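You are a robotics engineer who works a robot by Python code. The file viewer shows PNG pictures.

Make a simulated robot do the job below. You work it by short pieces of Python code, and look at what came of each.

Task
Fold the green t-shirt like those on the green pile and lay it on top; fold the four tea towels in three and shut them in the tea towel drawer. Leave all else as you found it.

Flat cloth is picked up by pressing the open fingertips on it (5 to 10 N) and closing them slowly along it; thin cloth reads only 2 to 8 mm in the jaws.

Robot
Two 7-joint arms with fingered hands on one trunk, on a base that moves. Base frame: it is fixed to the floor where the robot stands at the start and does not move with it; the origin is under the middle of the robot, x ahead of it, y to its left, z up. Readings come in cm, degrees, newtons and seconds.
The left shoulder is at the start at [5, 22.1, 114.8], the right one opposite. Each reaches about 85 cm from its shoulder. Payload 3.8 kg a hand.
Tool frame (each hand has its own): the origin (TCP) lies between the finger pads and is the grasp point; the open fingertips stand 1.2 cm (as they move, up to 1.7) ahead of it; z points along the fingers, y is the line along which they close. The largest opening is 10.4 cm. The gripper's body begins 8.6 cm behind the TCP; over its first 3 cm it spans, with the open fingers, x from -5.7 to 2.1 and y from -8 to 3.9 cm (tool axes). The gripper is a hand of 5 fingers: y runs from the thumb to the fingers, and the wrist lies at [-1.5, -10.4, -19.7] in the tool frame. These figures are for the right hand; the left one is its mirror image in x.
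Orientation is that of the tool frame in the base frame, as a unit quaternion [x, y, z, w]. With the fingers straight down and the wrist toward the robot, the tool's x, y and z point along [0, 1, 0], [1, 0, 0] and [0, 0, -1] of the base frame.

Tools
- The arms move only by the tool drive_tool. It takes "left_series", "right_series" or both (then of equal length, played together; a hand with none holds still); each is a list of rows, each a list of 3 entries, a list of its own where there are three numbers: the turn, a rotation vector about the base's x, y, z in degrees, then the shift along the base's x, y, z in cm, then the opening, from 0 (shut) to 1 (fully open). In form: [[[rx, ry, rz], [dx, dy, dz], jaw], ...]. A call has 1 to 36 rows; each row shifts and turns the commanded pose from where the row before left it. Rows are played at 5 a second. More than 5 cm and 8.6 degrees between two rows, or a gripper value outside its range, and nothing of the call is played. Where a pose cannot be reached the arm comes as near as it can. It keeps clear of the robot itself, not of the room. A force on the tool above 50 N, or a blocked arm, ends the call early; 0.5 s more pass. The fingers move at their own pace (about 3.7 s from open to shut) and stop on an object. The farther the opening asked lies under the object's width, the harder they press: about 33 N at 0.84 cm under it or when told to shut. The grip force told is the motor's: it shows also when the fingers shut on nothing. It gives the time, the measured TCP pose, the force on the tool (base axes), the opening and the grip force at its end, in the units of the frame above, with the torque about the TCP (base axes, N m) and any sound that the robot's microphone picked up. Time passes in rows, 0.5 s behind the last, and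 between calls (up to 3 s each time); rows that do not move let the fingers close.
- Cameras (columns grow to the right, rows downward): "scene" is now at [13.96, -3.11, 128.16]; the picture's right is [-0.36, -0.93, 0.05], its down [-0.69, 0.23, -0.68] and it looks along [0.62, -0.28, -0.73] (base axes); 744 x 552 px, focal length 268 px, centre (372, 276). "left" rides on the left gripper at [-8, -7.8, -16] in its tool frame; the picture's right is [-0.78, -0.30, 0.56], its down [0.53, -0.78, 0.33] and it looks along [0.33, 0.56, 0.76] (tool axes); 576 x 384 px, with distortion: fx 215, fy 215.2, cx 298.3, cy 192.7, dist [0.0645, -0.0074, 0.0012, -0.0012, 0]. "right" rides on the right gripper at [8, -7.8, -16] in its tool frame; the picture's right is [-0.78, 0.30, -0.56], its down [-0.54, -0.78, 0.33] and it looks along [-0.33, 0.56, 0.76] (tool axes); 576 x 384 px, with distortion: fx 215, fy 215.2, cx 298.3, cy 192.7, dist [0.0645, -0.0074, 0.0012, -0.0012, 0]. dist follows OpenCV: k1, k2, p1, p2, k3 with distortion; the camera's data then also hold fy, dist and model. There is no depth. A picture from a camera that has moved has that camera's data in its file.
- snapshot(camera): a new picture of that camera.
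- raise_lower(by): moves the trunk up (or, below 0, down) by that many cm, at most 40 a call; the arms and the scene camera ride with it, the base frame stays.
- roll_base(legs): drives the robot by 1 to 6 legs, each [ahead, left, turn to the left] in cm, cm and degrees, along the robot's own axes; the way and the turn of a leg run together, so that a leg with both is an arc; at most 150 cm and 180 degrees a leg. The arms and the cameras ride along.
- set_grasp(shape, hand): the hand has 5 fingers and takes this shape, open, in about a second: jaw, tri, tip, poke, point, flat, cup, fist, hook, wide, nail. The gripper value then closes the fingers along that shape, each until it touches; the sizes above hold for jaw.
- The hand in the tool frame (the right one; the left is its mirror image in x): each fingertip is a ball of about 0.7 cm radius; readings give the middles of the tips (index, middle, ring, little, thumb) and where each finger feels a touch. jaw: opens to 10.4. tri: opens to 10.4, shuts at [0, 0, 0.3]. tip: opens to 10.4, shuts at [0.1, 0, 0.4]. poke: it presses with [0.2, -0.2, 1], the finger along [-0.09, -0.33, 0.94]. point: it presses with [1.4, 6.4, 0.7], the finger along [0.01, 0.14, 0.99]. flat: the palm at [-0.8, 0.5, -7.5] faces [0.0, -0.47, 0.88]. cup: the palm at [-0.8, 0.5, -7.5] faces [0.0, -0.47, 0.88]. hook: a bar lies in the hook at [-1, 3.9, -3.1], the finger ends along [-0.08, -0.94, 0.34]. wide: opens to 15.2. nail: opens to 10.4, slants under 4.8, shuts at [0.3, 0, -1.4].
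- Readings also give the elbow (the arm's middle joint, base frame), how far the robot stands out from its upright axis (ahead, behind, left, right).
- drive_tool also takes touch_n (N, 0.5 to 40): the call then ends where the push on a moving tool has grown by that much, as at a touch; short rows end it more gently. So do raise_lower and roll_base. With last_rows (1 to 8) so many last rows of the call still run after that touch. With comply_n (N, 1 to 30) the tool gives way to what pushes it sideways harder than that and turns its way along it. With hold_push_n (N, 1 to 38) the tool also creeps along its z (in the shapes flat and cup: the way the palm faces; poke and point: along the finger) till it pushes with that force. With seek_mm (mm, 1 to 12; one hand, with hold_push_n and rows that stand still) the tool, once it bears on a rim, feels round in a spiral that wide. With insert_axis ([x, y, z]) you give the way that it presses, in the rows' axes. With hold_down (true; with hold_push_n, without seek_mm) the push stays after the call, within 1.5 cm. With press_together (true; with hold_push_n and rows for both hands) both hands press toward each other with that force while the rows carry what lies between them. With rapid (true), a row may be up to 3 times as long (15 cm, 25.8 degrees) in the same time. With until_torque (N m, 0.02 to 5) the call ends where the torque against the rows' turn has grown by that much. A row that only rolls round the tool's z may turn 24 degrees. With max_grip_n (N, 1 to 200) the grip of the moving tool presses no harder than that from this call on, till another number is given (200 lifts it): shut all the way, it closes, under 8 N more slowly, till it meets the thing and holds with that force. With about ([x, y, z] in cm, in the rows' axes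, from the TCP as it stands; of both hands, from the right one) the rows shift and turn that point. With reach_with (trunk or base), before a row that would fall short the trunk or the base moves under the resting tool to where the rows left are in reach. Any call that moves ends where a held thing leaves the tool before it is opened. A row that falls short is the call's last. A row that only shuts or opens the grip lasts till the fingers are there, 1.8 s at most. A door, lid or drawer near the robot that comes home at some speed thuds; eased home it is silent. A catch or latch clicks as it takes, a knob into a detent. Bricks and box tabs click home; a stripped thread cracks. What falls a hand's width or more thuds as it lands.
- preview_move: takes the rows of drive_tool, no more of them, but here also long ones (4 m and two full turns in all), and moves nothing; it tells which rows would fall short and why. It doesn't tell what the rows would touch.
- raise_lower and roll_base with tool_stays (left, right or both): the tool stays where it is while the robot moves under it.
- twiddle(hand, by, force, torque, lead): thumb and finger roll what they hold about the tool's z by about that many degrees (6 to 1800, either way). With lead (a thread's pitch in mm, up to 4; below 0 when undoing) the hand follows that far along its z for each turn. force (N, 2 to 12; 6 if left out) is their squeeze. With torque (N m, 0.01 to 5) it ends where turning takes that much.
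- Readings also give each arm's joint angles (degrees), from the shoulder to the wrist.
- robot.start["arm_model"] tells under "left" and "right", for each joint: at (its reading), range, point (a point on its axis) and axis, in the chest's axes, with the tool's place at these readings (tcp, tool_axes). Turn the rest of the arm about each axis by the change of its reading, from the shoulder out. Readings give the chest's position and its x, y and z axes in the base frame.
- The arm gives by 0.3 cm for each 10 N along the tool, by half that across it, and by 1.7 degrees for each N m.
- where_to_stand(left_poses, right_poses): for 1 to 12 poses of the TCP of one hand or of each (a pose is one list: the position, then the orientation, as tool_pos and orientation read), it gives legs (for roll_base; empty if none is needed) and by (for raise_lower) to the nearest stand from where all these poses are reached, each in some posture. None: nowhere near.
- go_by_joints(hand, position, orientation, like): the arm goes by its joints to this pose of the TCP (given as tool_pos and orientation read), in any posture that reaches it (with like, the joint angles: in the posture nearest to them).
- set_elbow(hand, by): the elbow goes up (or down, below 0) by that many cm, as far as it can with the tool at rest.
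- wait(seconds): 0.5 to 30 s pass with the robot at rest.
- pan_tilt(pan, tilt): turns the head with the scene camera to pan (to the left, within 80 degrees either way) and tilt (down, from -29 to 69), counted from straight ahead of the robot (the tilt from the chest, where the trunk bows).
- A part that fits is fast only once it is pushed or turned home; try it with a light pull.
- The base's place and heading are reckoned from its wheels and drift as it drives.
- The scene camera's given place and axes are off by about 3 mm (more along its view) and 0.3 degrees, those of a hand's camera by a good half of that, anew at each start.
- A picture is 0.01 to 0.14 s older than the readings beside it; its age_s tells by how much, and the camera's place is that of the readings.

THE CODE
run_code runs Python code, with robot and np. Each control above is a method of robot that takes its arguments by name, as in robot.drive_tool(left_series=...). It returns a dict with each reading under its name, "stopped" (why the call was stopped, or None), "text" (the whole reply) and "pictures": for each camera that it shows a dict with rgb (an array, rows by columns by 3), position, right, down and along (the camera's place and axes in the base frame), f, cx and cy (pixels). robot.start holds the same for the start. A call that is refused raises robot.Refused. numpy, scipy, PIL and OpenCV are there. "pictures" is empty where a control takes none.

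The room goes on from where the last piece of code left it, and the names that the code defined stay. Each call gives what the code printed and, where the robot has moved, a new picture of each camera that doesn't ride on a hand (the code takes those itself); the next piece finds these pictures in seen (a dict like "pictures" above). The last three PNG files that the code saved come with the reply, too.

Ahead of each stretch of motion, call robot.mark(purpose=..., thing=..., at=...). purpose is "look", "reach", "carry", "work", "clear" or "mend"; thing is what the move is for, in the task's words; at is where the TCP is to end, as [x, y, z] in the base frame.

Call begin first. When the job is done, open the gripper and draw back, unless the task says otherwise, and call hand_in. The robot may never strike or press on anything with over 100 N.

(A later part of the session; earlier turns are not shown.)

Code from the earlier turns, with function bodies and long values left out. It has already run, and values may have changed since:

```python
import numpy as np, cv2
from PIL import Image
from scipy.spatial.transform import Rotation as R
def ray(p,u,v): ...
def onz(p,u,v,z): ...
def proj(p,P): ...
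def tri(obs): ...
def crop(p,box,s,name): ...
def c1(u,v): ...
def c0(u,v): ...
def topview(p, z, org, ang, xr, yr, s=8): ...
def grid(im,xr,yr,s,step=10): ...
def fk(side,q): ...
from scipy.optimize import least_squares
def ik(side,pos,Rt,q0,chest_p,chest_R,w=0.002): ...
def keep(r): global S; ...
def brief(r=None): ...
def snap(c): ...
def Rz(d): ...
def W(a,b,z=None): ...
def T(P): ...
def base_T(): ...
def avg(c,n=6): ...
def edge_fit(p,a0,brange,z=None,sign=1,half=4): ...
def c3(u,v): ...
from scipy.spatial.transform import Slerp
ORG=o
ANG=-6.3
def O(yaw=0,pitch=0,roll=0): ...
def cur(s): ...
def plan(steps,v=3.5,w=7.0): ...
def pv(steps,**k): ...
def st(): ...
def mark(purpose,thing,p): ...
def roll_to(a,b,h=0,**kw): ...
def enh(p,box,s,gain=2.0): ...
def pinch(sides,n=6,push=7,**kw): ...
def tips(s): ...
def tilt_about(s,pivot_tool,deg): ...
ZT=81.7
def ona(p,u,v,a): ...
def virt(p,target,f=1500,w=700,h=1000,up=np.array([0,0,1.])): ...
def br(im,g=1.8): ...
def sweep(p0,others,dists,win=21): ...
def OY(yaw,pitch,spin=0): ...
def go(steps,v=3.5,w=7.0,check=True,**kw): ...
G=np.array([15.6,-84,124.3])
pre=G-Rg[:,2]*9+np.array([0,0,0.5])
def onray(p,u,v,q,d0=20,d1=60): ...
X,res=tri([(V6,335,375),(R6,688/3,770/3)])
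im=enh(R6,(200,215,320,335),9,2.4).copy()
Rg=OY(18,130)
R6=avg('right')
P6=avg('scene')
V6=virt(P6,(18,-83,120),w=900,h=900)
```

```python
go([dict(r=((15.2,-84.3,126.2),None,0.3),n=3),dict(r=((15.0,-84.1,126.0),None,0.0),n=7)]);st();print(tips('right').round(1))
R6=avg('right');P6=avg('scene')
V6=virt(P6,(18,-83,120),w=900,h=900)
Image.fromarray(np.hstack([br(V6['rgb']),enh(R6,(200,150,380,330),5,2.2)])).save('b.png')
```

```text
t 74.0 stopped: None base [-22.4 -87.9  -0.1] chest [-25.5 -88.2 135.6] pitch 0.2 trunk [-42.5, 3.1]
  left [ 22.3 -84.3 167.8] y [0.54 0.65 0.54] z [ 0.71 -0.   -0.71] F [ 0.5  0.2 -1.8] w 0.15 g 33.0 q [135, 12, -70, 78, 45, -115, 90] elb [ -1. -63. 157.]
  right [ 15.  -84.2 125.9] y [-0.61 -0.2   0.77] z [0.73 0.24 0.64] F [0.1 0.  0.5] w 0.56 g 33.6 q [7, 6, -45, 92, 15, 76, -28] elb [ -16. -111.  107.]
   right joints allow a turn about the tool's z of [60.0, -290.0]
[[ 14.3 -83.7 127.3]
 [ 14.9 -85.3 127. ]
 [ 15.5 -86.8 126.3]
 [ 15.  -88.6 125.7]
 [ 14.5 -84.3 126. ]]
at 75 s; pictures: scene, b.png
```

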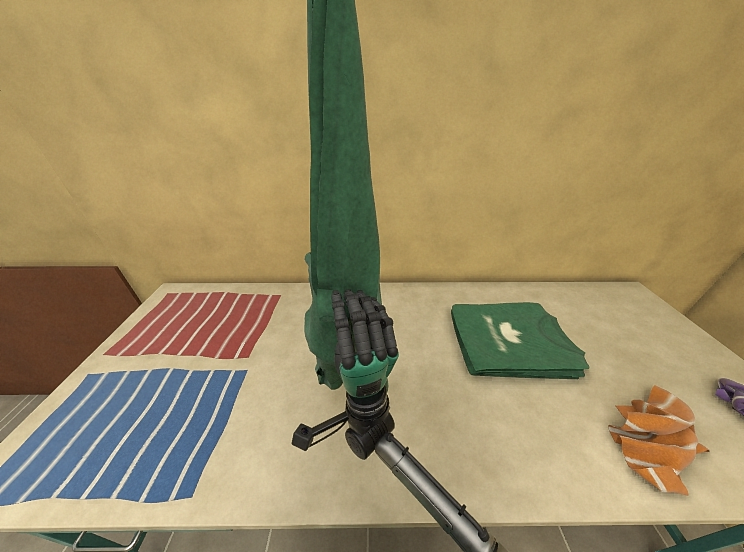

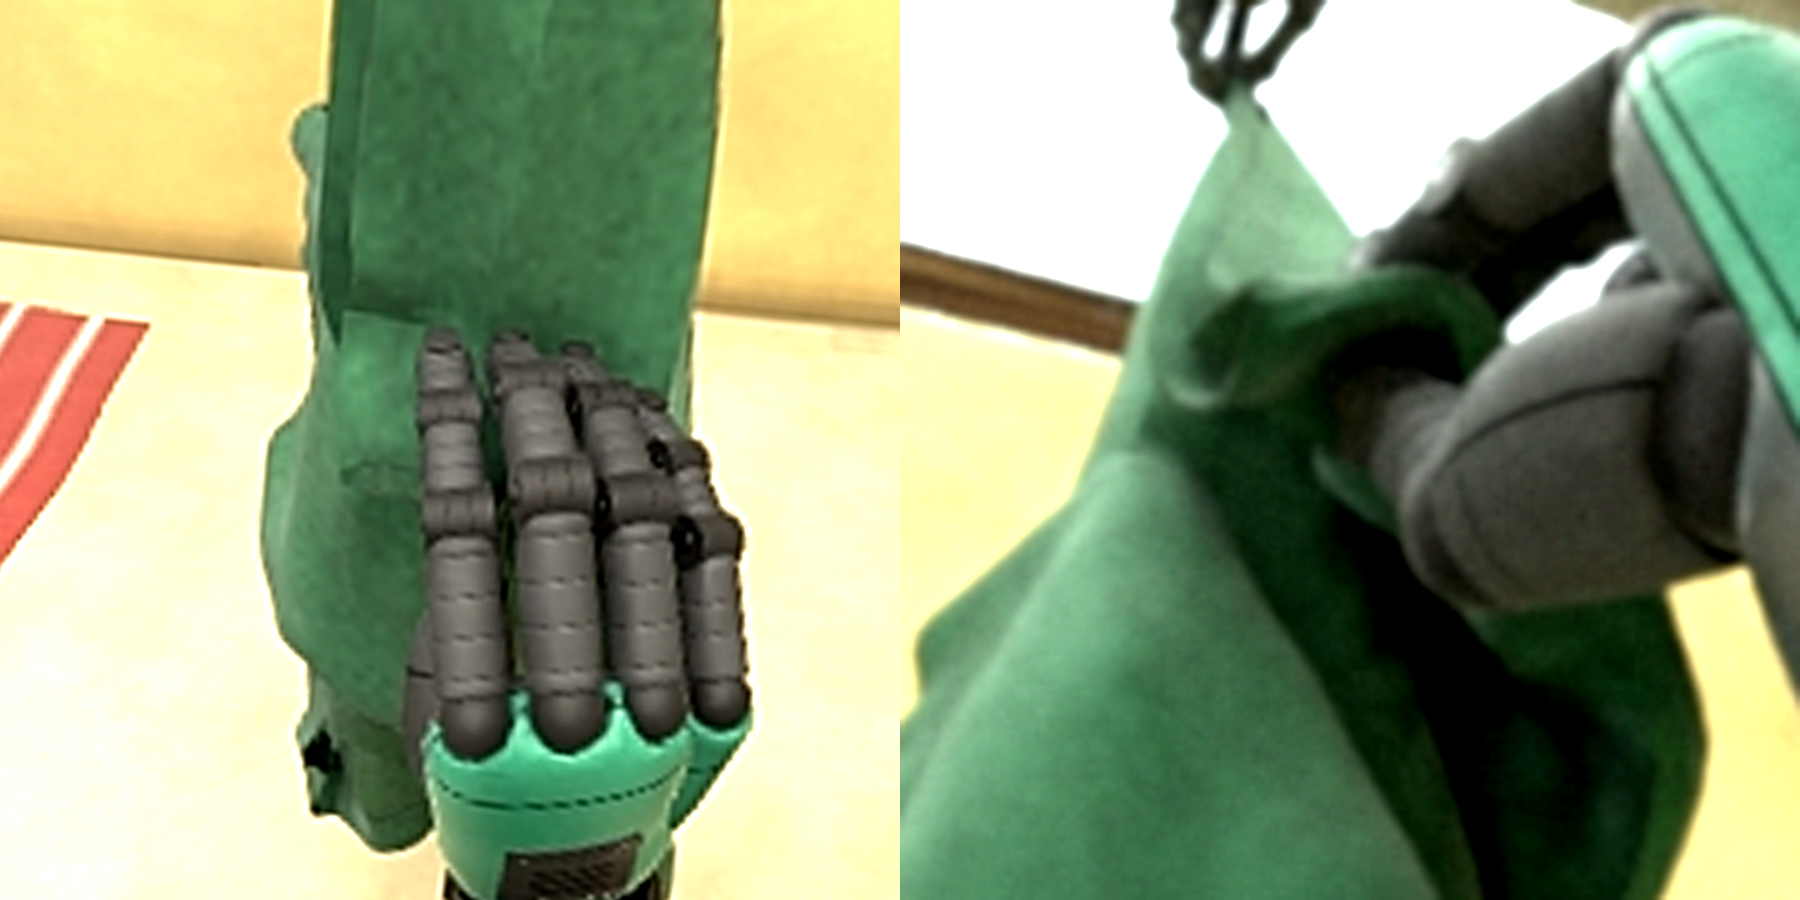

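```python
def slerp(A,B,t): return Slerp([0,1],R.from_matrix([A,B]))(t).as_matrix()
pl,Rl=cur('left');pr,Rr=cur('right')
m0=(pl+pr)/2; m1=np.array([20,-88,162.]); d0=(pl-pr)/np.linalg.norm(pl-pr); d1=np.array([0,1,0.])
steps=[]
for t in (0.15,0.33,0.5,0.67,0.85,1):
    ang=np.arccos(d0@d1); d=(np.sin((1-t)*ang)*d0+np.sin(t*ang)*d1)/np.sin(ang); m=m0+(m1-m0)*t
    r_=20.3+0.4*t
    steps.append(dict(l=(m+d*r_,slerp(Rl,OY(-30,60),min(1,t*1.2)),0),r=(m-d*r_,slerp(Rr,OY(30,60),t),0)))
pv(steps,v=2.8)
mark('work','green t-shirt',m1-d1*20.7)
go(steps,v=2.8);st()
keep(robot.pan_tilt(pan=0,tilt=27))
P7=avg('scene');crop(P7,(172,0,572,552),2.5,'a.png')
```

```text
19 rows: right hand would fall short: row 9, 10, 11, 12, 13, 14, 15, 16, 17, 18, 19 (row 9: joint 4 at its end (1 is at the shoulder); short by 2.5 cm and 4.0 degrees; another posture of the arm reaches the last pose; with reach_with the robot looks for a place from which the rows are in reach)
left fingertips at the last pose, as now bent (base frame): [[79.1, -80.7, 162.8], [79.9, -79.1, 162.6], [80.3, -77.4, 162.3], [80.5, -75.6, 163.1], [78.7, -79.5, 162.5]]
right fingertips at the last pose, as now bent (base frame): [[74.9, -119.7, 162.9], [75.3, -121.4, 162.6], [75.5, -123.0, 162.4], [75.1, -124.8, 163.2], [74.0, -120.6, 162.5]]
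Traceback (most recent call last):
  File "code38", line 12, in <module>
    go(steps,v=2.8);st()
    ~~^^^^^^^^^^^^^
  File "code33", line 10, in go
    if 'every row is in reach' not in t: raise RuntimeError(t[:700])
                                         ^^^^^^^^^^^^^^^^^^^^^^^^^^^
RuntimeError: right hand would fall short: row 9, 10, 11, 12, 13, 14, 15, 16, 17, 18, 19 (row 9: joint 4 at its end (1 is at the shoulder); short by 2.5 cm and 4.0 degrees; another posture of the arm reaches the last pose; with reach_with the robot looks for a place from which the rows are in reach)
left fingertips at the last pose, as now bent (base frame): [[79.1, -80.7, 162.8], [79.9, -79.1, 162.6], [80.3, -77.4, 162.3], [80.5, -75.6, 163.1], [78.7, -79.5, 162.5]]
right fingertips at the last pose, as now bent (base frame): [[74.9, -119.7, 162.9], [75.3, -121.4, 162.6], [75.5, -123.0, 162.4], [75.1, -124.8, 163.2], [74.0, -120.6, 162.5]]
at 75 s; pictures: scene
```

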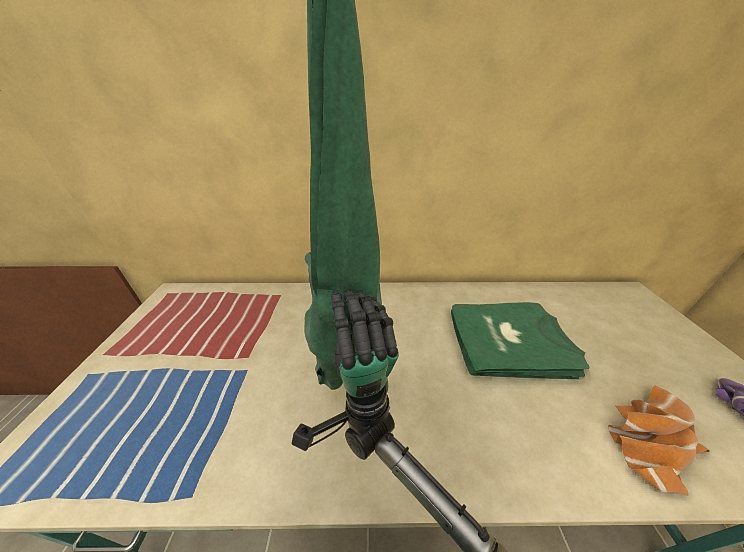

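```python
m1=np.array([30,-86,162.]); steps=[]
for t in (0.15,0.33,0.5,0.67,0.85,1):
    ang=np.arccos(d0@d1); d=(np.sin((1-t)*ang)*d0+np.sin(t*ang)*d1)/np.sin(ang); m=m0+(m1-m0)*t; m[0]=m0[0]+(m1[0]-m0[0])*min(1,t*1.8)
    r_=20.3+0.4*t
    steps.append(dict(l=(m+d*r_,slerp(Rl,OY(-30,60),min(1,t*1.5)),0),r=(m-d*r_,slerp(Rr,OY(30,60),t),0)))
pv(steps,v=2.8)
mark('work','green t-shirt',m1-d1*20.7)
go(steps,v=2.8);st()
keep(robot.pan_tilt(pan=0,tilt=27))
P7=avg('scene');crop(P7,(172,0,572,552),2.5,'a.png')
```

```text
21 rows: every row is in reach
left fingertips at the last pose, as now bent (base frame): [[89.2, -79.8, 162.8], [90.1, -78.2, 162.6], [90.5, -76.5, 162.3], [90.7, -74.7, 163.1], [88.8, -78.7, 162.5]]
right fingertips at the last pose, as now bent (base frame): [[85.0, -118.8, 162.9], [85.4, -120.5, 162.6], [85.6, -122.2, 162.3], [85.2, -123.9, 163.2], [84.1, -119.8, 162.5]]
t 79.3 stopped: None base [-22.4 -87.9  -0.1] chest [-25.5 -88.1 135.5] pitch 0.2 trunk [-42.5, 3.1]
  left [ 30.  -65.2 162. ] y [ 0.44 -0.24  0.86] z [ 0.75 -0.43 -0.5 ] F [ 0.7  0.1 -0.3] w 0.13 g 33.0 q [101, 67, -55, 99, 88, -38, 13] elb [ -8. -40. 140.]
  right [  30.  -106.7  162. ] y [0.43 0.26 0.86] z [ 0.75  0.43 -0.5 ] F [ 0.5  0.3 -1.1] w 0.45 g 32.9 q [74, 24, -3, 102, 52, -74, 3] elb [   5. -122.  131.]
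   left joints allow a turn about the tool's z of [120.0, -190.0]
   right joints allow a turn about the tool's z of [170.0, -120.0]
at 81 s; pictures: scene, a.png
```

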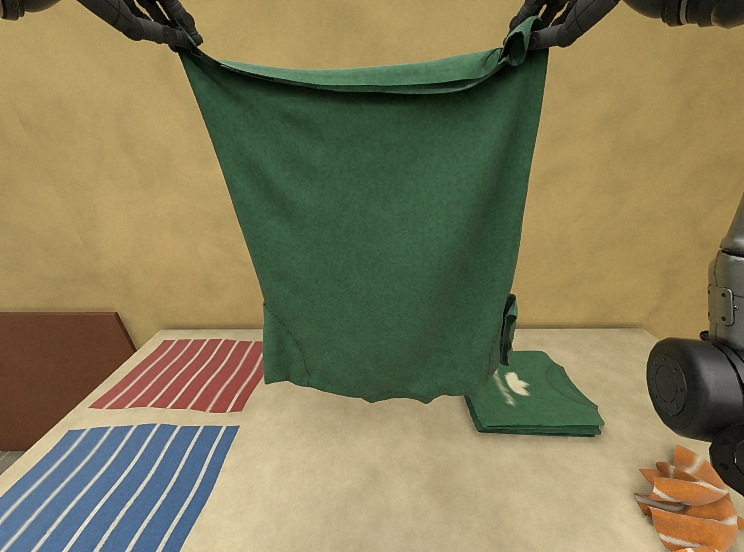

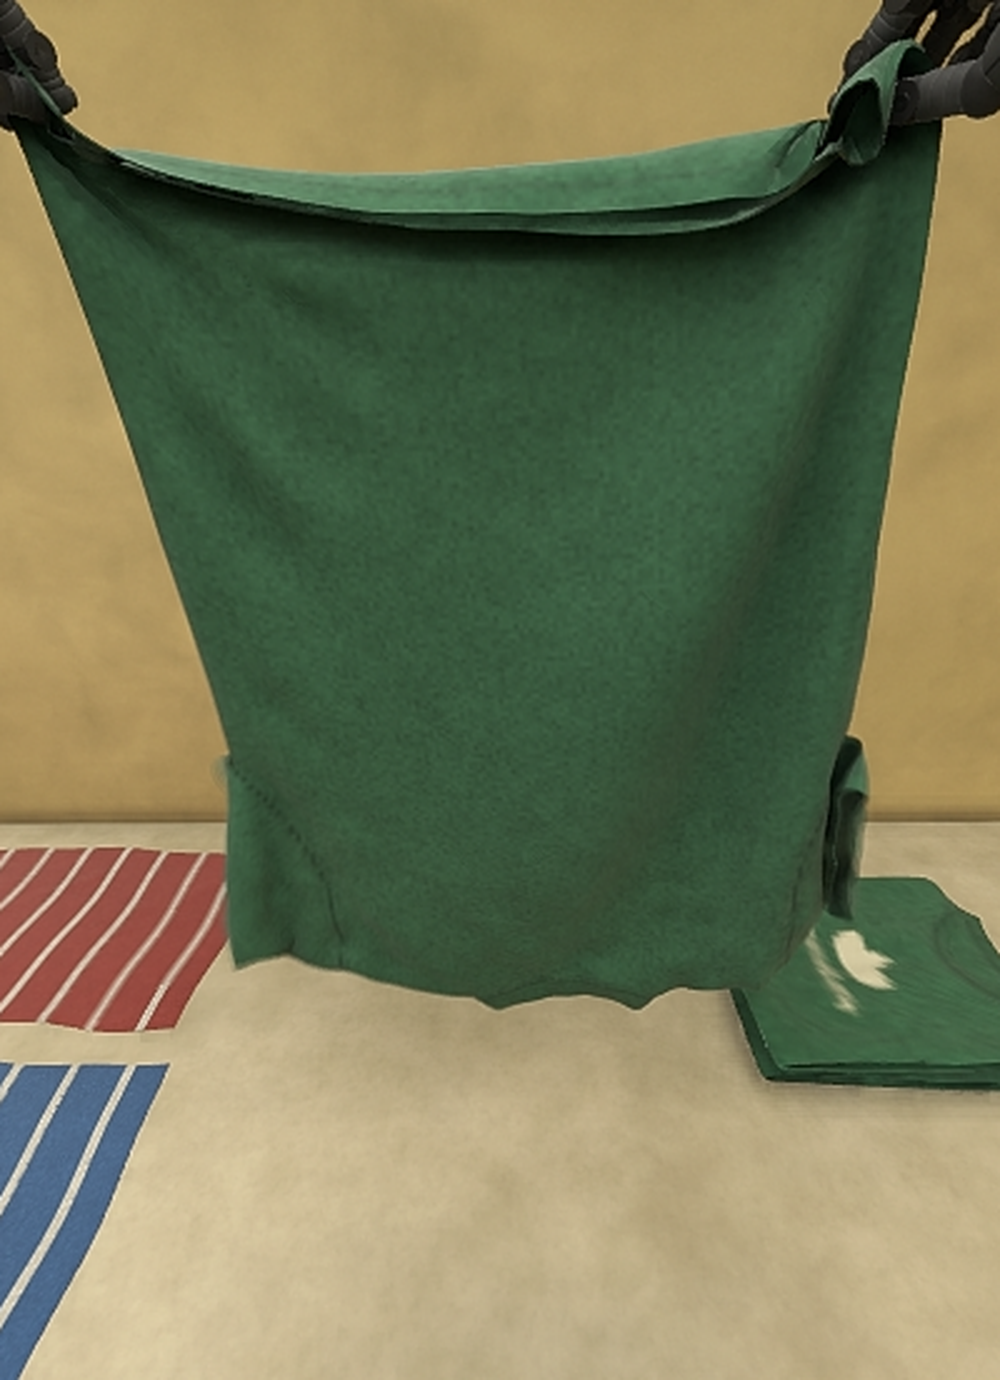

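```python
P7=avg('scene');L7=avg('left');R7=avg('right')
for nm,uv in dict(peakL=(497,1008),peakR=(641,1008),pitL=(230,760),pitR=(838,780),shL=(340,968),shR=(785,975),slL=(237,968),hem=(500,228),top=(400,175),sideL=(130,440),sideR=(897,440)).items():
    print(nm,ona(P7,172+uv[0]/2.5,uv[1]/2.5,30.5).round(1))
Image.fromarray(br(np.vstack([L7['rgb'],R7['rgb']]),1.3)).resize((1152,1536),Image.LANCZOS).save('b.png')
Image.fromarray(enh(P7,(240,270,540,420),5,1.8)).save('a.png')
```

```text
peakL [ 30.5 -88.   94.6]
peakR [  30.5 -102.    94.6]
pitL [ 30.5 -67.4 123.3]
pitR [  30.5 -115.   121.4]
shL [ 30.5 -73.4 100.2]
shR [  30.5 -115.2   99.2]
slL [ 30.5 -63.8 100.3]
hem [ 30.5 -88.3 157.6]
top [ 30.5 -83.  159.9]
sideL [ 30.5 -65.5 146.7]
sideR [  30.5 -112.8  146.7]
at 84 s; pictures: b.png, a.png
```

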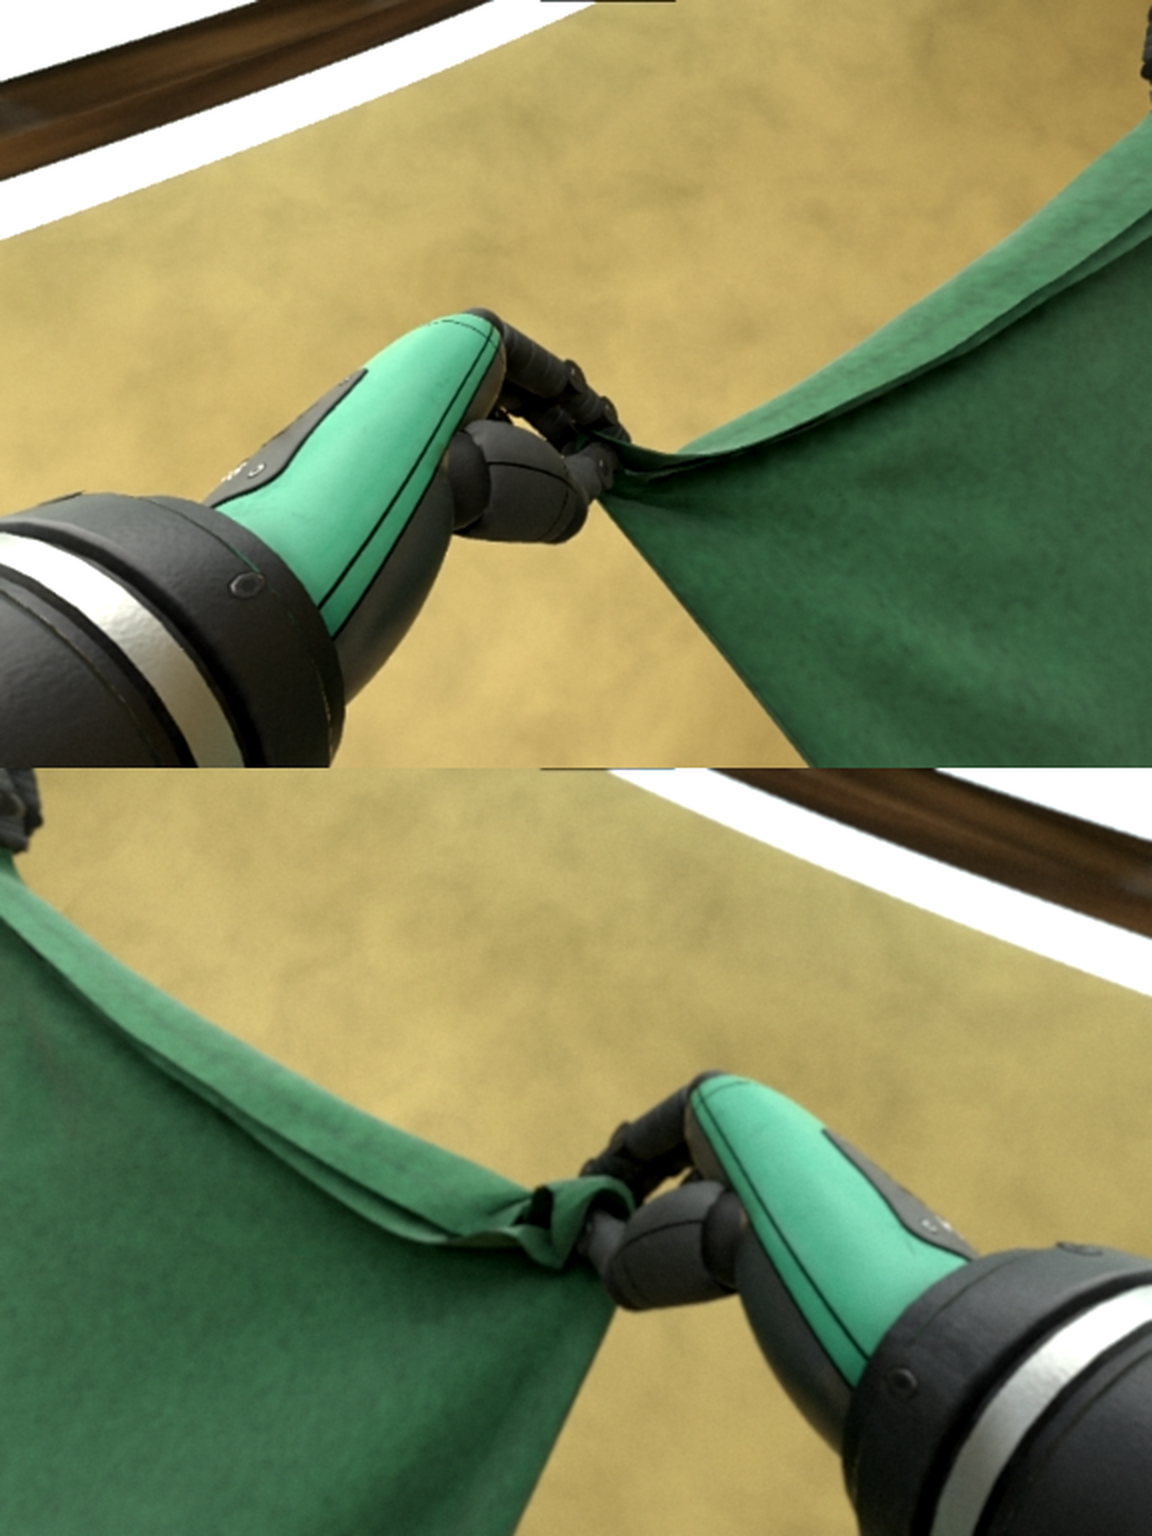

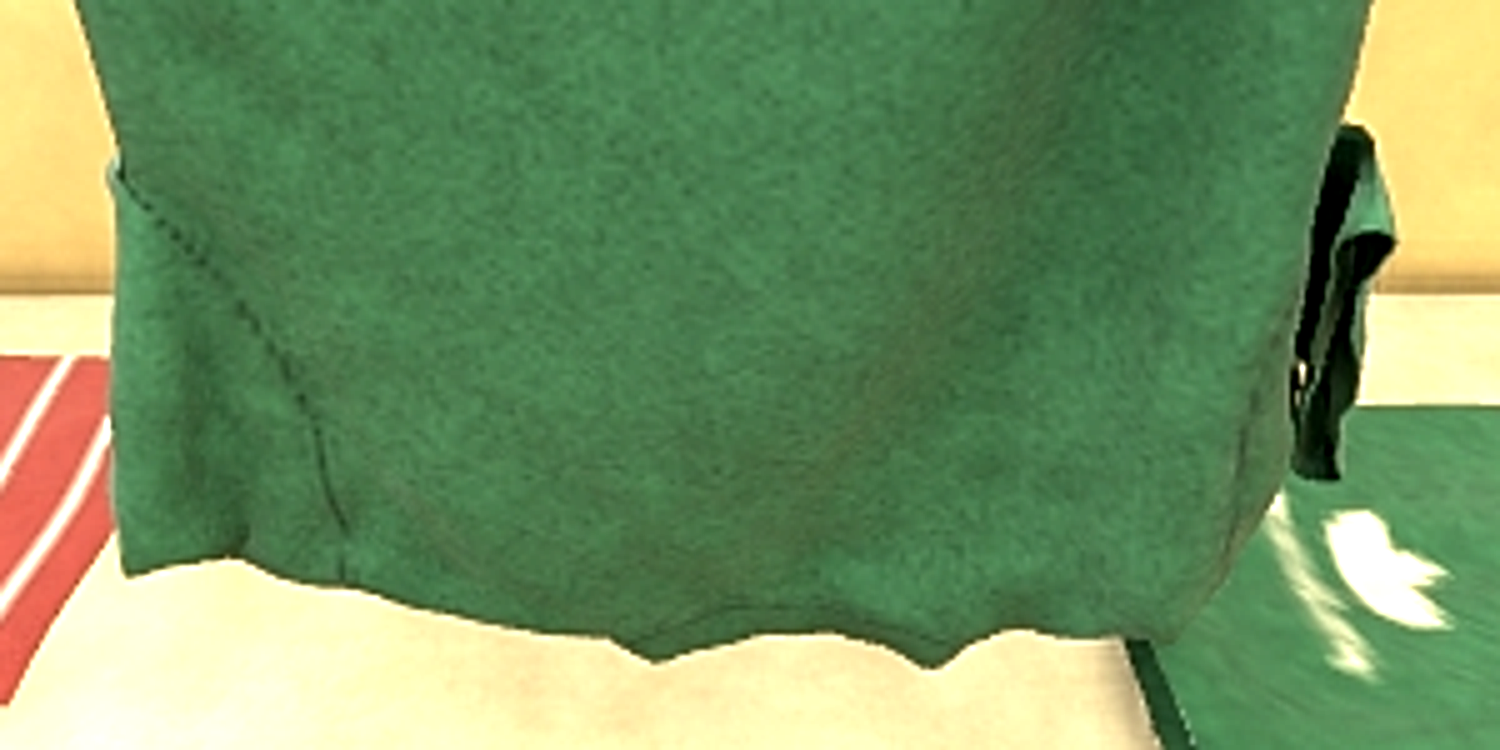

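```python
TR={20:(-2.95,135.6,0.2),0:(0.96,115.3,8.0)}
def chest_for(a,b,h,t):
    ks=sorted(TR); x,z,pit=[np.interp(t,ks,[TR[k][i] for k in ks]) for i in range(3)]
    return np.array([a,b,0])+Rz(h)@np.array([x,0,z]), Rz(h)@R.from_euler('y',pit,degrees=True).as_matrix()
def reach(side,pos,Rm,base,q0=None):
    cp_,cR_=chest_for(*base)
    q0=np.array([40,45,-30,90,30,-50,20.]) if q0 is None else np.array(q0,float)
    q,e,pts=ik(side,pos,Rm,q0,cp_,cR_)
    return q.round().astype(int).tolist(),round(e,1),pts[3].round().tolist(),pts[5].round().tolist()
for hd in (-35,-45):
  for s,z,t,pl_,pr_ in [(12,150,20,60,60),(22,134,20,55,50),(22,114,0,45,40),(30,84.5,0,30,25)]:
    base=(-24,0,hd,t)
    print(hd,s,z,'L',reach('left',(51,-s,z),OY(-55,pl_),base),'R',reach('right',(9.5,-s+2,z),OY(-10,pr_),base))
```

```text
-35 12 150 L ([66, 38, -11, 74, 70, -44, -22], np.float64(0.0), [18.0, 19.0, 129.0], [39.0, 7.0, 151.0]) R ([72, -4, -50, 134, -4, -101, 44], np.float64(0.0), [-10.0, -31.0, 128.0], [-13.0, -8.0, 151.0])
-35 22 134 L ([57, 32, -24, 71, 67, -27, -22], np.float64(0.0), [16.0, 17.0, 124.0], [40.0, -3.0, 137.0]) R ([42, 19, -46, 142, -2, -82, 41], np.float64(2.1), [-23.0, -37.0, 116.0], [-10.0, -17.0, 139.0])
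-35 22 114 L ([65, 37, -23, 80, 57, -42, -7], np.float64(0.0), [20.0, 16.0, 104.0], [40.0, -4.0, 121.0]) R ([60, 10, -45, 142, 9, -103, 40], np.float64(2.6), [-15.0, -37.0, 99.0], [-9.0, -17.0, 124.0])
-35 30 84.5 L ([60, 17, -31, 45, 61, -25, -29], np.float64(0.0), [16.0, 8.0, 99.0], [41.0, -14.0, 96.0]) R ([11, 36, -39, 133, -2, -54, 36], np.float64(0.0), [-39.0, -36.0, 90.0], [-8.0, -26.0, 98.0])
-45 12 150 L ([54, 52, -1, 84, 71, -44, -15], np.float64(0.0), [20.0, 20.0, 127.0], [39.0, 7.0, 151.0]) R ([70, -9, -52, 130, -2, -94, 45], np.float64(0.0), [-15.0, -31.0, 128.0], [-13.0, -8.0, 151.0])
-45 22 134 L ([47, 52, -22, 83, 64, -22, -5], np.float64(0.0), [19.0, 20.0, 125.0], [40.0, -3.0, 137.0]) R ([41, 14, -50, 140, 0, -75, 38], np.float64(0.0), [-28.0, -34.0, 115.0], [-12.0, -18.0, 139.0])
-45 22 114 L ([52, 53, -14, 90, 59, -41, 0], np.float64(0.0), [22.0, 18.0, 104.0], [40.0, -4.0, 121.0]) R ([59, 9, -50, 142, 11, -94, 41], np.float64(0.0), [-21.0, -38.0, 98.0], [-11.0, -18.0, 122.0])
-45 30 84.5 L ([50, 37, -33, 63, 55, -23, -8], np.float64(0.0), [19.0, 11.0, 98.0], [41.0, -14.0, 96.0]) R ([20, 29, -48, 126, 3, -54, 29], np.float64(0.0), [-39.0, -33.0, 89.0], [-8.0, -26.0, 98.0])
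at 84 s; pictures: none, as the robot has not moved
```

```python
mark('carry','green t-shirt',(9.5,-42,160))
keep(robot.pan_tilt(pan=25,tilt=42))
roll_to(-30,-24,-50);st()
pl,Rl=cur('left');pr,Rr=cur('right')
def swing(ml,Rl1,Rr1,d1,half,ts=(0.25,0.5,0.75,1)):
    pl,Rl=cur('left');pr,Rr=cur('right')
    m0=(pl+pr)/2; h0=np.linalg.norm(pl-pr)/2; d0=(pl-pr)/2/h0; d1=np.array(d1,float); d1/=np.linalg.norm(d1); out=[]
    ang=max(np.arccos(np.clip(d0@d1,-1,1)),1e-4)
    for t in ts:
        d=(np.sin((1-t)*ang)*d0+np.sin(t*ang)*d1)/np.sin(ang); m=m0+(np.array(ml)-m0)*t; h=h0+(half-h0)*t
        out.append(dict(l=(m+d*h,slerp(Rl,Rl1,t),None),r=(m-d*h,slerp(Rr,Rr1,t),None)))
    return out
steps=swing((30,-44,160),OY(-45,55),OY(-10,45),(1,0,0),20.8)
pv(steps,v=2.8)
```

```text
t 90.6 stopped: None base [-31.1 -25.5 -48.1] chest [-33.  -23.3 135.5] pitch 0.2 trunk [-42.5, 3.2]
  left [ 21.  -49.5 162. ] y [ 0.11 -0.49  0.86] z [ 0.18 -0.85 -0.5 ] F [ 0.6 -0.1 -0.6] w 0.13 g 32.8 q [101, 67, -55, 100, 88, -38, 13] elb [ 14.  -4. 140.]
  right [ -9.9 -77.  162. ] y [ 0.48 -0.15  0.86] z [ 0.82 -0.27 -0.5 ] F [ 0.4  0.3 -0.9] w 0.43 g 32.9 q [74, 24, -2, 102, 52, -74, 2] elb [-38. -69. 131.]
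   cut short leg 1
16 rows: every row is in reach
left fingertips at the last pose, as now bent (base frame): [[111.8, -60.9, 160.7], [113.2, -59.7, 160.6], [114.0, -58.2, 160.4], [114.7, -56.5, 161.2], [111.9, -59.8, 160.6]]
right fingertips at the last pose, as now bent (base frame): [[71.8, -55.0, 160.5], [71.0, -56.5, 160.3], [70.0, -57.9, 160.2], [68.9, -59.1, 161.2], [70.5, -55.1, 160.5]]
at 91 s; pictures: scene
```

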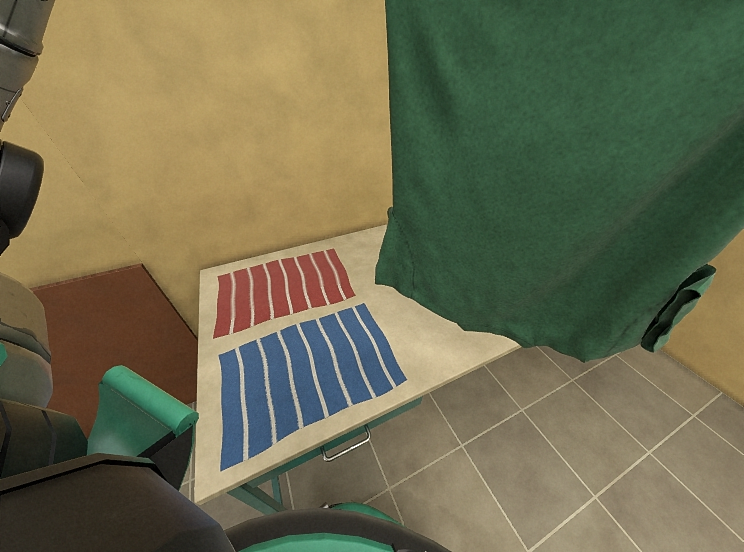

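```python
print('\n'.join(S['text'].split('\n')[-9:]))
P8=avg('scene')
xr,yr=(-10,90),(-120,10)
Image.fromarray(grid(topview(P8,ZT,ORG,ANG,xr,yr,7),xr,yr,7)).save('c.png')
xr,yr=(-60,40),(-80,30)
Image.fromarray(grid(topview(P8,10,ORG,ANG,xr,yr,7),xr,yr,7)).save('a.png')
```

```text
right_joint angles: [73.7, 23.7, -2.5, 101.7, 52.2, -73.8, 2.5]
right_elbow: [20.81, -74.39, 130.81]
trunk travel left (down, up): [-42.5, 3.2]
robot x, y, heading: [32.47, -32.36, -54.4]
stands out: [56.0, 36.0, 55.0, 40.0]
chest position: [30.77, -29.97, 135.52]
chest axes: [[0.5772, -0.8166, -0.0037], [0.8166, 0.5772, -0.0004], [0.0025, -0.0027, 1.0]]
head pan, tilt: [25.1, 42.0]
cut short: leg 1
at 94 s; pictures: c.png, a.png
```

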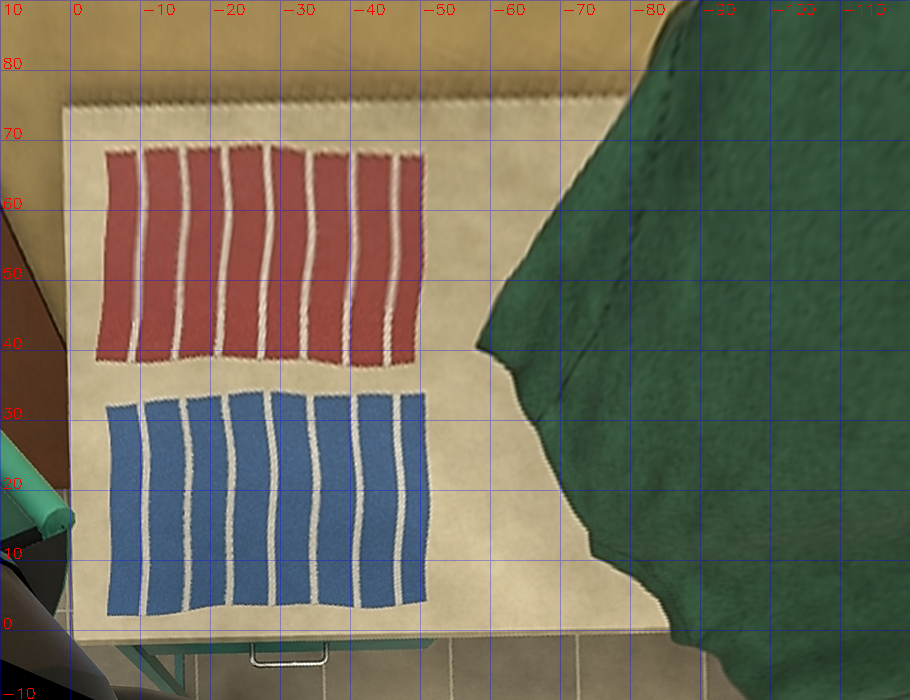

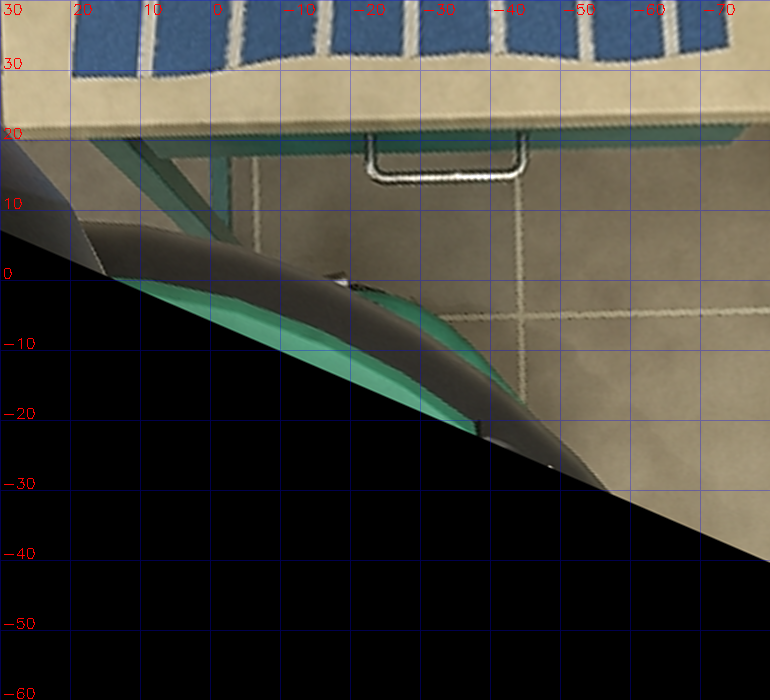

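```python
DEP=76.2; LEN=197.0
def register(p,apply=True,use=('front','back','left'),bref=None):
    global ORG,ANG
    s=10; xr=(-6,83); yr=(-205,7)
    im=topview(p,ZT,ORG,ANG,xr,yr,s).astype(float); G=cv2.GaussianBlur(im[...,2]+0.5*im[...,1],(0,0),1.5)
    A=[];y=[];kind=[]
    def tablelike(c): return c[0]>140 and 0.84<c[1]/c[0]<0.98 and 0.62<c[2]/c[0]<0.86
    def scan(prof,col,inside):
        # prof runs from inside to outside
        g=-np.gradient(prof); i=np.argmax(g[8:-4])+8
        ok=g[i]>2.5 and tablelike(col[max(i-10,0)]) and col[min(i+6,len(col)-1)].sum()>60
        c=np.where(g[8:-4]>0.45*g[i])[0]+8; c=c[c>=i-10]; j=c[0]
        while g[j+1]>g[j]: j+=1
        return ok,j/s
    for b in np.arange(-6,-192,-3.):
        j=int((yr[1]-b)*s)
        if 'front' in use:
            i0=int((xr[1]-3)*s); ok,d=scan(G[i0:i0+70,j-10:j+10].mean(1),im[i0:i0+70,j-10:j+10].mean(1),0)
            if ok: A.append([1,0,-b]);y.append(3-d);kind.append('f')
        if 'back' in use:
            i0=int((xr[1]-(DEP-3.5))*s); ok,d=scan(G[i0:i0-70:-1,j-10:j+10].mean(1),im[i0:i0-70:-1,j-10:j+10].mean(1),0)
            if ok: A.append([1,0,-b]);y.append(-3.5+d);kind.append('b')
    for a in np.arange(4,72,3.):
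        i=int((xr[1]-a)*s)
        if 'left' in use:
            j0=int((yr[1]+3)*s); ok,d=scan(G[i-10:i+10,j0:j0-70:-1].mean(0),im[i-10:i+10,j0:j0-70:-1].mean(0),0)
            if ok: A.append([0,1,a]);y.append(-3+d);kind.append('l')
        if 'right' in use:
            j0=int((yr[1]+LEN-3)*s); ok,d=scan(G[i-10:i+10,j0:j0+70].mean(0),im[i-10:i+10,j0:j0+70].mean(0),0)
            if ok: A.append([0,1,a]);y.append(3-d);kind.append('r')
    A=np.array(A,float);y=np.array(y);kind=np.array(kind)
    x=least_squares(lambda x:np.r_[A@x-y,0.01*x[1]],np.zeros(3),loss='cauchy',f_scale=0.25).x
    r=A@x-y
    print('reg',x[:2].round(2),'deg',np.degrees(x[2]).round(2),{k:(int((kind==k).sum()),float(np.median(r[kind==k]).round(2))) for k in set(kind.tolist())})
    if apply: ORG=W(x[0],x[1]); ANG+=np.degrees(x[2])
register(P8)
steps=swing((29.5,-44,159),OY(-45,55),OY(-10,45),(1,0,0),20.8)
mark('carry','green t-shirt',steps[-1]['r'][0])
go(steps,v=2.6);st()
P8=avg('scene')
```

```text
reg [-1.53 -0.43] deg 1.25 {'l': (23, 0.0), 'b': (25, 0.16), 'f': (27, -0.11)}
t 97.9 stopped: None base [-30.1 -24.4 -49.3] chest [-32.  -22.2 135.5] pitch 0.2 trunk [-42.5, 3.2]
  left [ 50.2 -44.1 159. ] y [ 0.41 -0.4   0.82] z [ 0.58 -0.58 -0.57] F [-0.1 -0.1 -1. ] w 0.13 g 33.1 q [105, 55, -61, 57, 68, -37, 4] elb [ 16. -10. 142.]
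  right [  8.7 -44.  159. ] y [ 0.7  -0.12  0.71] z [ 0.7  -0.12 -0.71] F [ 0.2 -0.2 -0.7] w 0.43 g 33.2 q [107, 8, -52, 98, 48, -75, 50] elb [-30. -62. 146.]
   left joints allow a turn about the tool's z of [30.0, -90.0]
   right joints allow a turn about the tool's z of [110.0, -120.0]
at 98 s; pictures: scene
```

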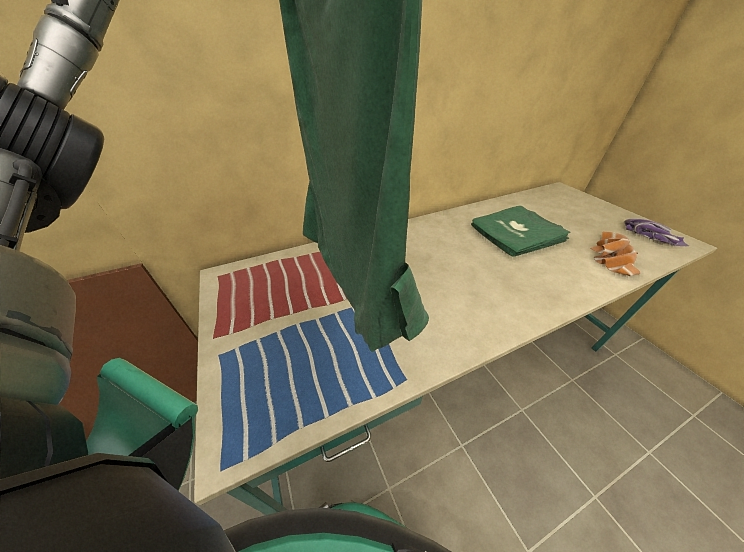

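```python
keep(robot.wait(seconds=1))
P8=avg('scene');L8=avg('left');R8=avg('right')
register(P8,apply=False,use=('front','back','left','right'))
Image.fromarray(enh(P8,(290,160,450,360),6,1.7)).save('a.png')
xr,yr=(-10,90),(-215,10)
Image.fromarray(grid(topview(P8,ZT,ORG,ANG,xr,yr,7),xr,yr,7)).save('c.png')
def onb(p,u,v,b):
    o,d=ray(p,u,v); o=T(o); d=Rz(-ANG)@d; return o+d*(b-o[1])/d[1]
for uv in [(374,350),(357,332),(305,238),(406,340),(428,320)]: print(uv,onb(P8,*uv,-44).round(1))
```

```text
Traceback (most recent call last):
  File "code45", line 4, in <module>
    register(P8,apply=False,use=('front','back','left','right'))
    ~~~~~~~~^^^^^^^^^^^^^^^^^^^^^^^^^^^^^^^^^^^^^^^^^^^^^^^^^^^^
  File "code44", line 22, in register
    i0=int((xr[1]-(DEP-3.5))*s); ok,d=scan(G[i0:i0-70:-1,j-10:j+10].mean(1),im[i0:i0-70:-1,j-10:j+10].mean(1),0)
                                      ~~~~^^^^^^^^^^^^^^^^^^^^^^^^^^^^^^^^^^^^^^^^^^^^^^^^^^^^^^^^^^^^^^^^^^^^^^
  File "code44", line 14, in scan
    while g[j+1]>g[j]: j+=1
          ~^^^^^
IndexError: index 70 is out of bounds for axis 0 with size 70
at 103 s; pictures: scene
```

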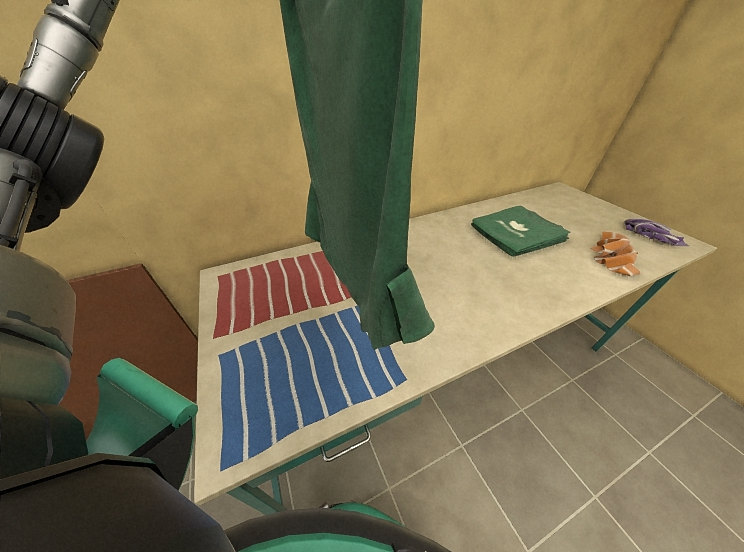

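```python
def register(p,apply=True,use=('front','back','left')):
    global ORG,ANG
    s=10; xr=(-6,83); yr=(-205,7)
    im=topview(p,ZT,ORG,ANG,xr,yr,s).astype(float); G=cv2.GaussianBlur(im[...,2]+0.5*im[...,1],(0,0),1.5)
    A=[];y=[];kind=[]
    def tablelike(c): return c[0]>140 and 0.84<c[1]/c[0]<0.98 and 0.62<c[2]/c[0]<0.86
    def scan(prof,col):
        g=-np.gradient(prof); i=np.argmax(g[8:-4])+8
        ok=g[i]>1.8 and tablelike(col[max(i-14,0)]) and col[min(i+6,len(col)-1)].sum()>60
        if not ok: return False,0
        c=np.where(g[8:-4]>0.45*g[i])[0]+8; c=c[c>=i-10]; j=c[0]
        while j+2<len(g) and g[j+1]>g[j]: j+=1
        return ok,j/s
    for b in np.arange(-6,-192,-3.):
        j=int((yr[1]-b)*s)
        if 'front' in use:
            i0=int((xr[1]-3)*s); ok,d=scan(G[i0:i0+70,j-10:j+10].mean(1),im[i0:i0+70,j-10:j+10].mean(1))
            if ok: A.append([1,0,-b]);y.append(3-d);kind.append('f')
        if 'back' in use:
            i0=int((xr[1]-(DEP-3.5))*s); ok,d=scan(G[i0:i0-70:-1,j-10:j+10].mean(1),im[i0:i0-70:-1,j-10:j+10].mean(1))
            if ok: A.append([1,0,-b]);y.append(-3.5+d);kind.append('b')
    for a in np.arange(4,72,3.):
        i=int((xr[1]-a)*s)
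        if 'left' in use:
            j0=int((yr[1]+3)*s); ok,d=scan(G[i-10:i+10,j0:j0-70:-1].mean(0),im[i-10:i+10,j0:j0-70:-1].mean(0))
            if ok: A.append([0,1,a]);y.append(-3+d);kind.append('l')
        if 'right' in use:
            j0=int((yr[1]+LEN-3)*s); ok,d=scan(G[i-10:i+10,j0:j0+70].mean(0),im[i-10:i+10,j0:j0+70].mean(0))
            if ok: A.append([0,1,a]);y.append(3-d);kind.append('r')
    A=np.array(A,float);y=np.array(y);kind=np.array(kind)
    x=least_squares(lambda x:np.r_[A@x-y,0.01*x[1]],np.zeros(3),loss='cauchy',f_scale=0.25).x
    r=A@x-y
    print('reg',x[:2].round(2),'deg',np.degrees(x[2]).round(2),{k:(int((kind==k).sum()),float(np.median(r[kind==k]).round(2))) for k in set(kind.tolist())})
    if apply: ORG=W(x[0],x[1]); ANG+=np.degrees(x[2])
register(P8,apply=False)
Image.fromarray(enh(P8,(290,160,450,360),5,1.7)).save('a.png')
xr,yr=(-10,90),(-215,10)
Image.fromarray(grid(topview(P8,ZT,ORG,ANG,xr,yr,7),xr,yr,7)).save('c.png')
def onb(p,u,v,b):
    o,d=ray(p,u,v); o=T(o); d=Rz(-ANG)@d; return o+d*(b-o[1])/d[1]
for uv in [(374,350),(357,332),(305,238),(406,340),(428,320)]: print(uv,onb(P8,*uv,-44).round(1))
```

```text
reg [ 0.02 -0.05] deg 0.01 {'l': (23, -0.04), 'b': (47, 0.55), 'f': (62, -0.07)}
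(374, 350) [ 11.5 -44.   90.3]
(357, 332) [ 23.6 -44.   82.7]
(305, 238) [ 92.9 -44.   73.9]
(406, 340) [ -1.1 -44.  111.4]
(428, 320) [ -5.2 -44.  121.4]
at 103 s; pictures: a.png, c.png
```

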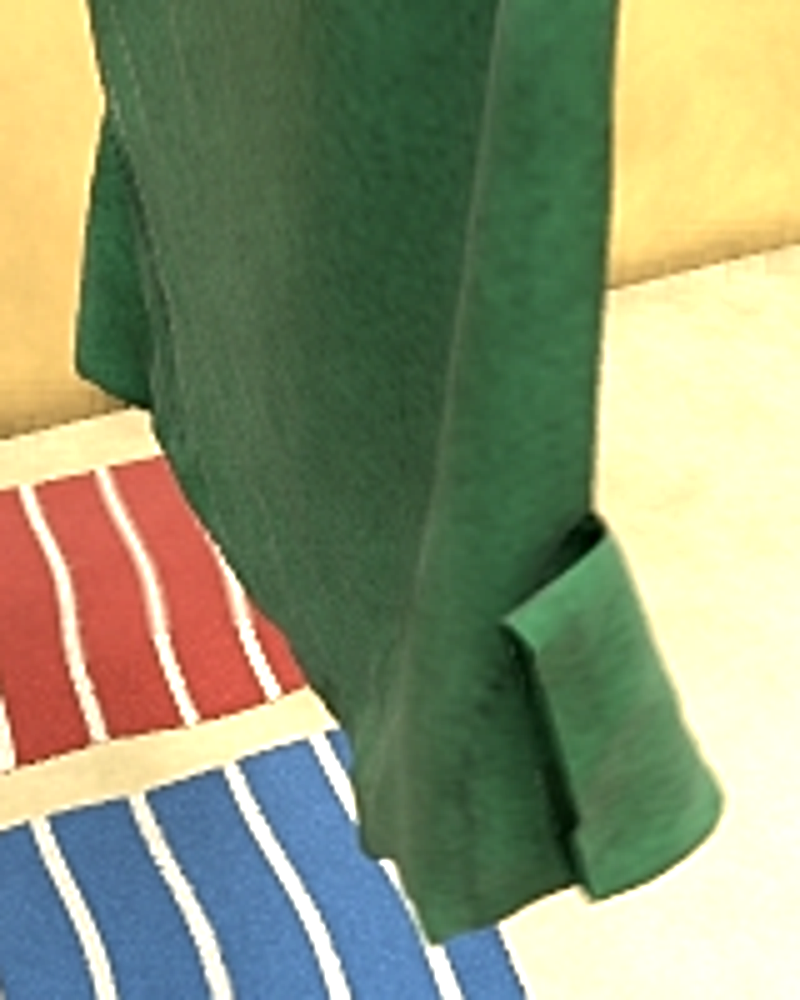

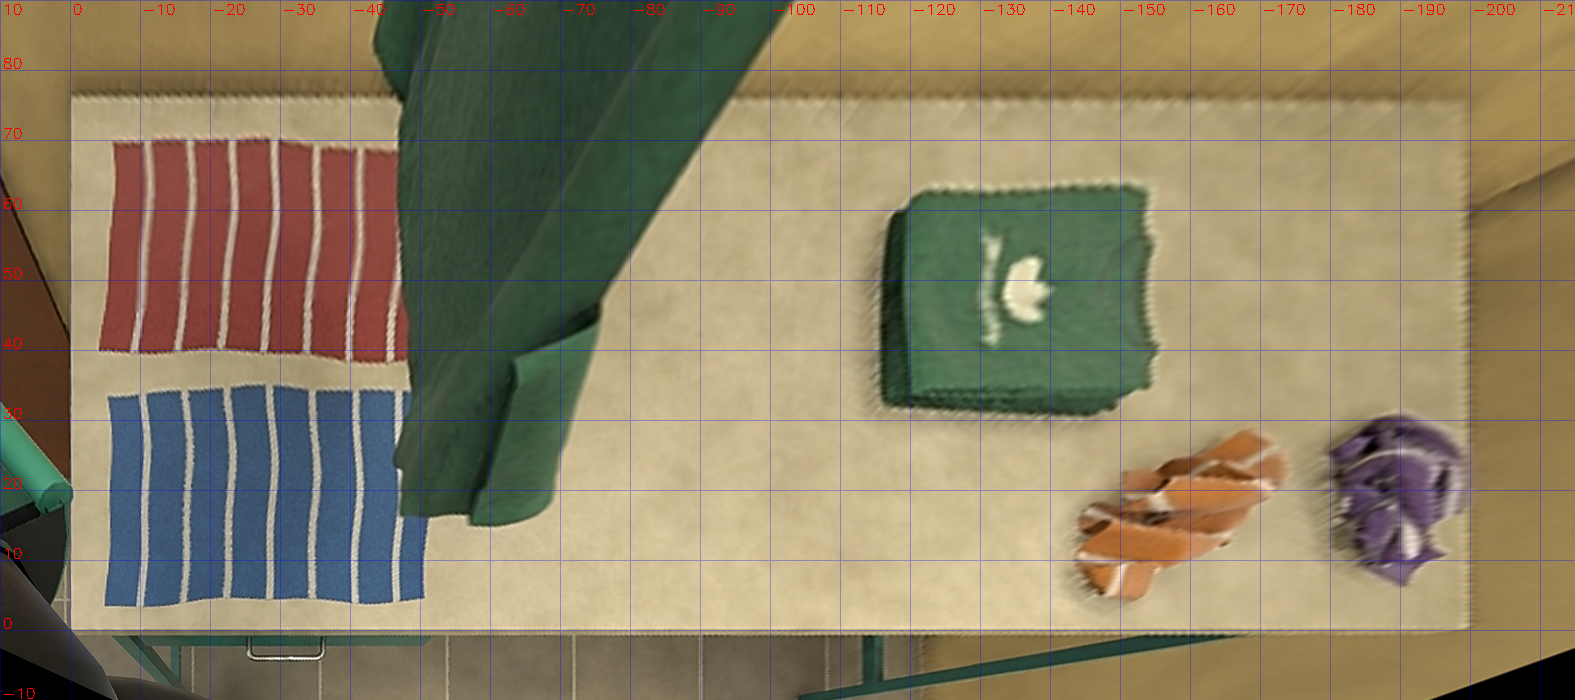

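```python
def shift_base(da,db,dh=0,**kw):
    b0=base_T(); return roll_to(b0[0]+da,b0[1]+db,b0[2]+dh,**kw)
mark('carry','green t-shirt',(9,-80,122))
go([dict(l=((51,-44,150),None,0),r=((9.5,-44,146.5),None,0),v=2.2),dict(l=((51,-47,144),OY(-45,52),0),r=((9.5,-46.5,141),OY(-10,43),0),v=2),dict(l=((51,-52.5,138),OY(-45,50),0),r=((9.5,-51,135.5),OY(-10,40),0),v=2)])
shift_base(0,-15);st()
P9=avg('scene',2); Image.fromarray(enh(P9,(250,200,470,420),4,1.5)).save('a.png')
```

```text
t 109.7 stopped: None base [-30.6 -39.4 -49.5] chest [-31.9 -37.3 135.5] pitch 0.2 trunk [-42.5, 3.1]
  left [ 51.  -67.7 138.1] y [ 0.46 -0.46  0.76] z [ 0.54 -0.54 -0.65] F [-0.1 -0.2 -0.9] w 0.13 g 33.2 q [83, 54, -64, 64, 46, -22, 30] elb [ 17. -26. 134.]
  right [  9.6 -66.2 135.5] y [ 0.76 -0.14  0.64] z [ 0.63 -0.11 -0.77] F [ 0.8  0.2 -0.7] w 0.43 g 32.7 q [81, 25, -67, 118, 31, -60, 57] elb [-36. -82. 132.]
at 110 s; pictures: scene, a.png
```

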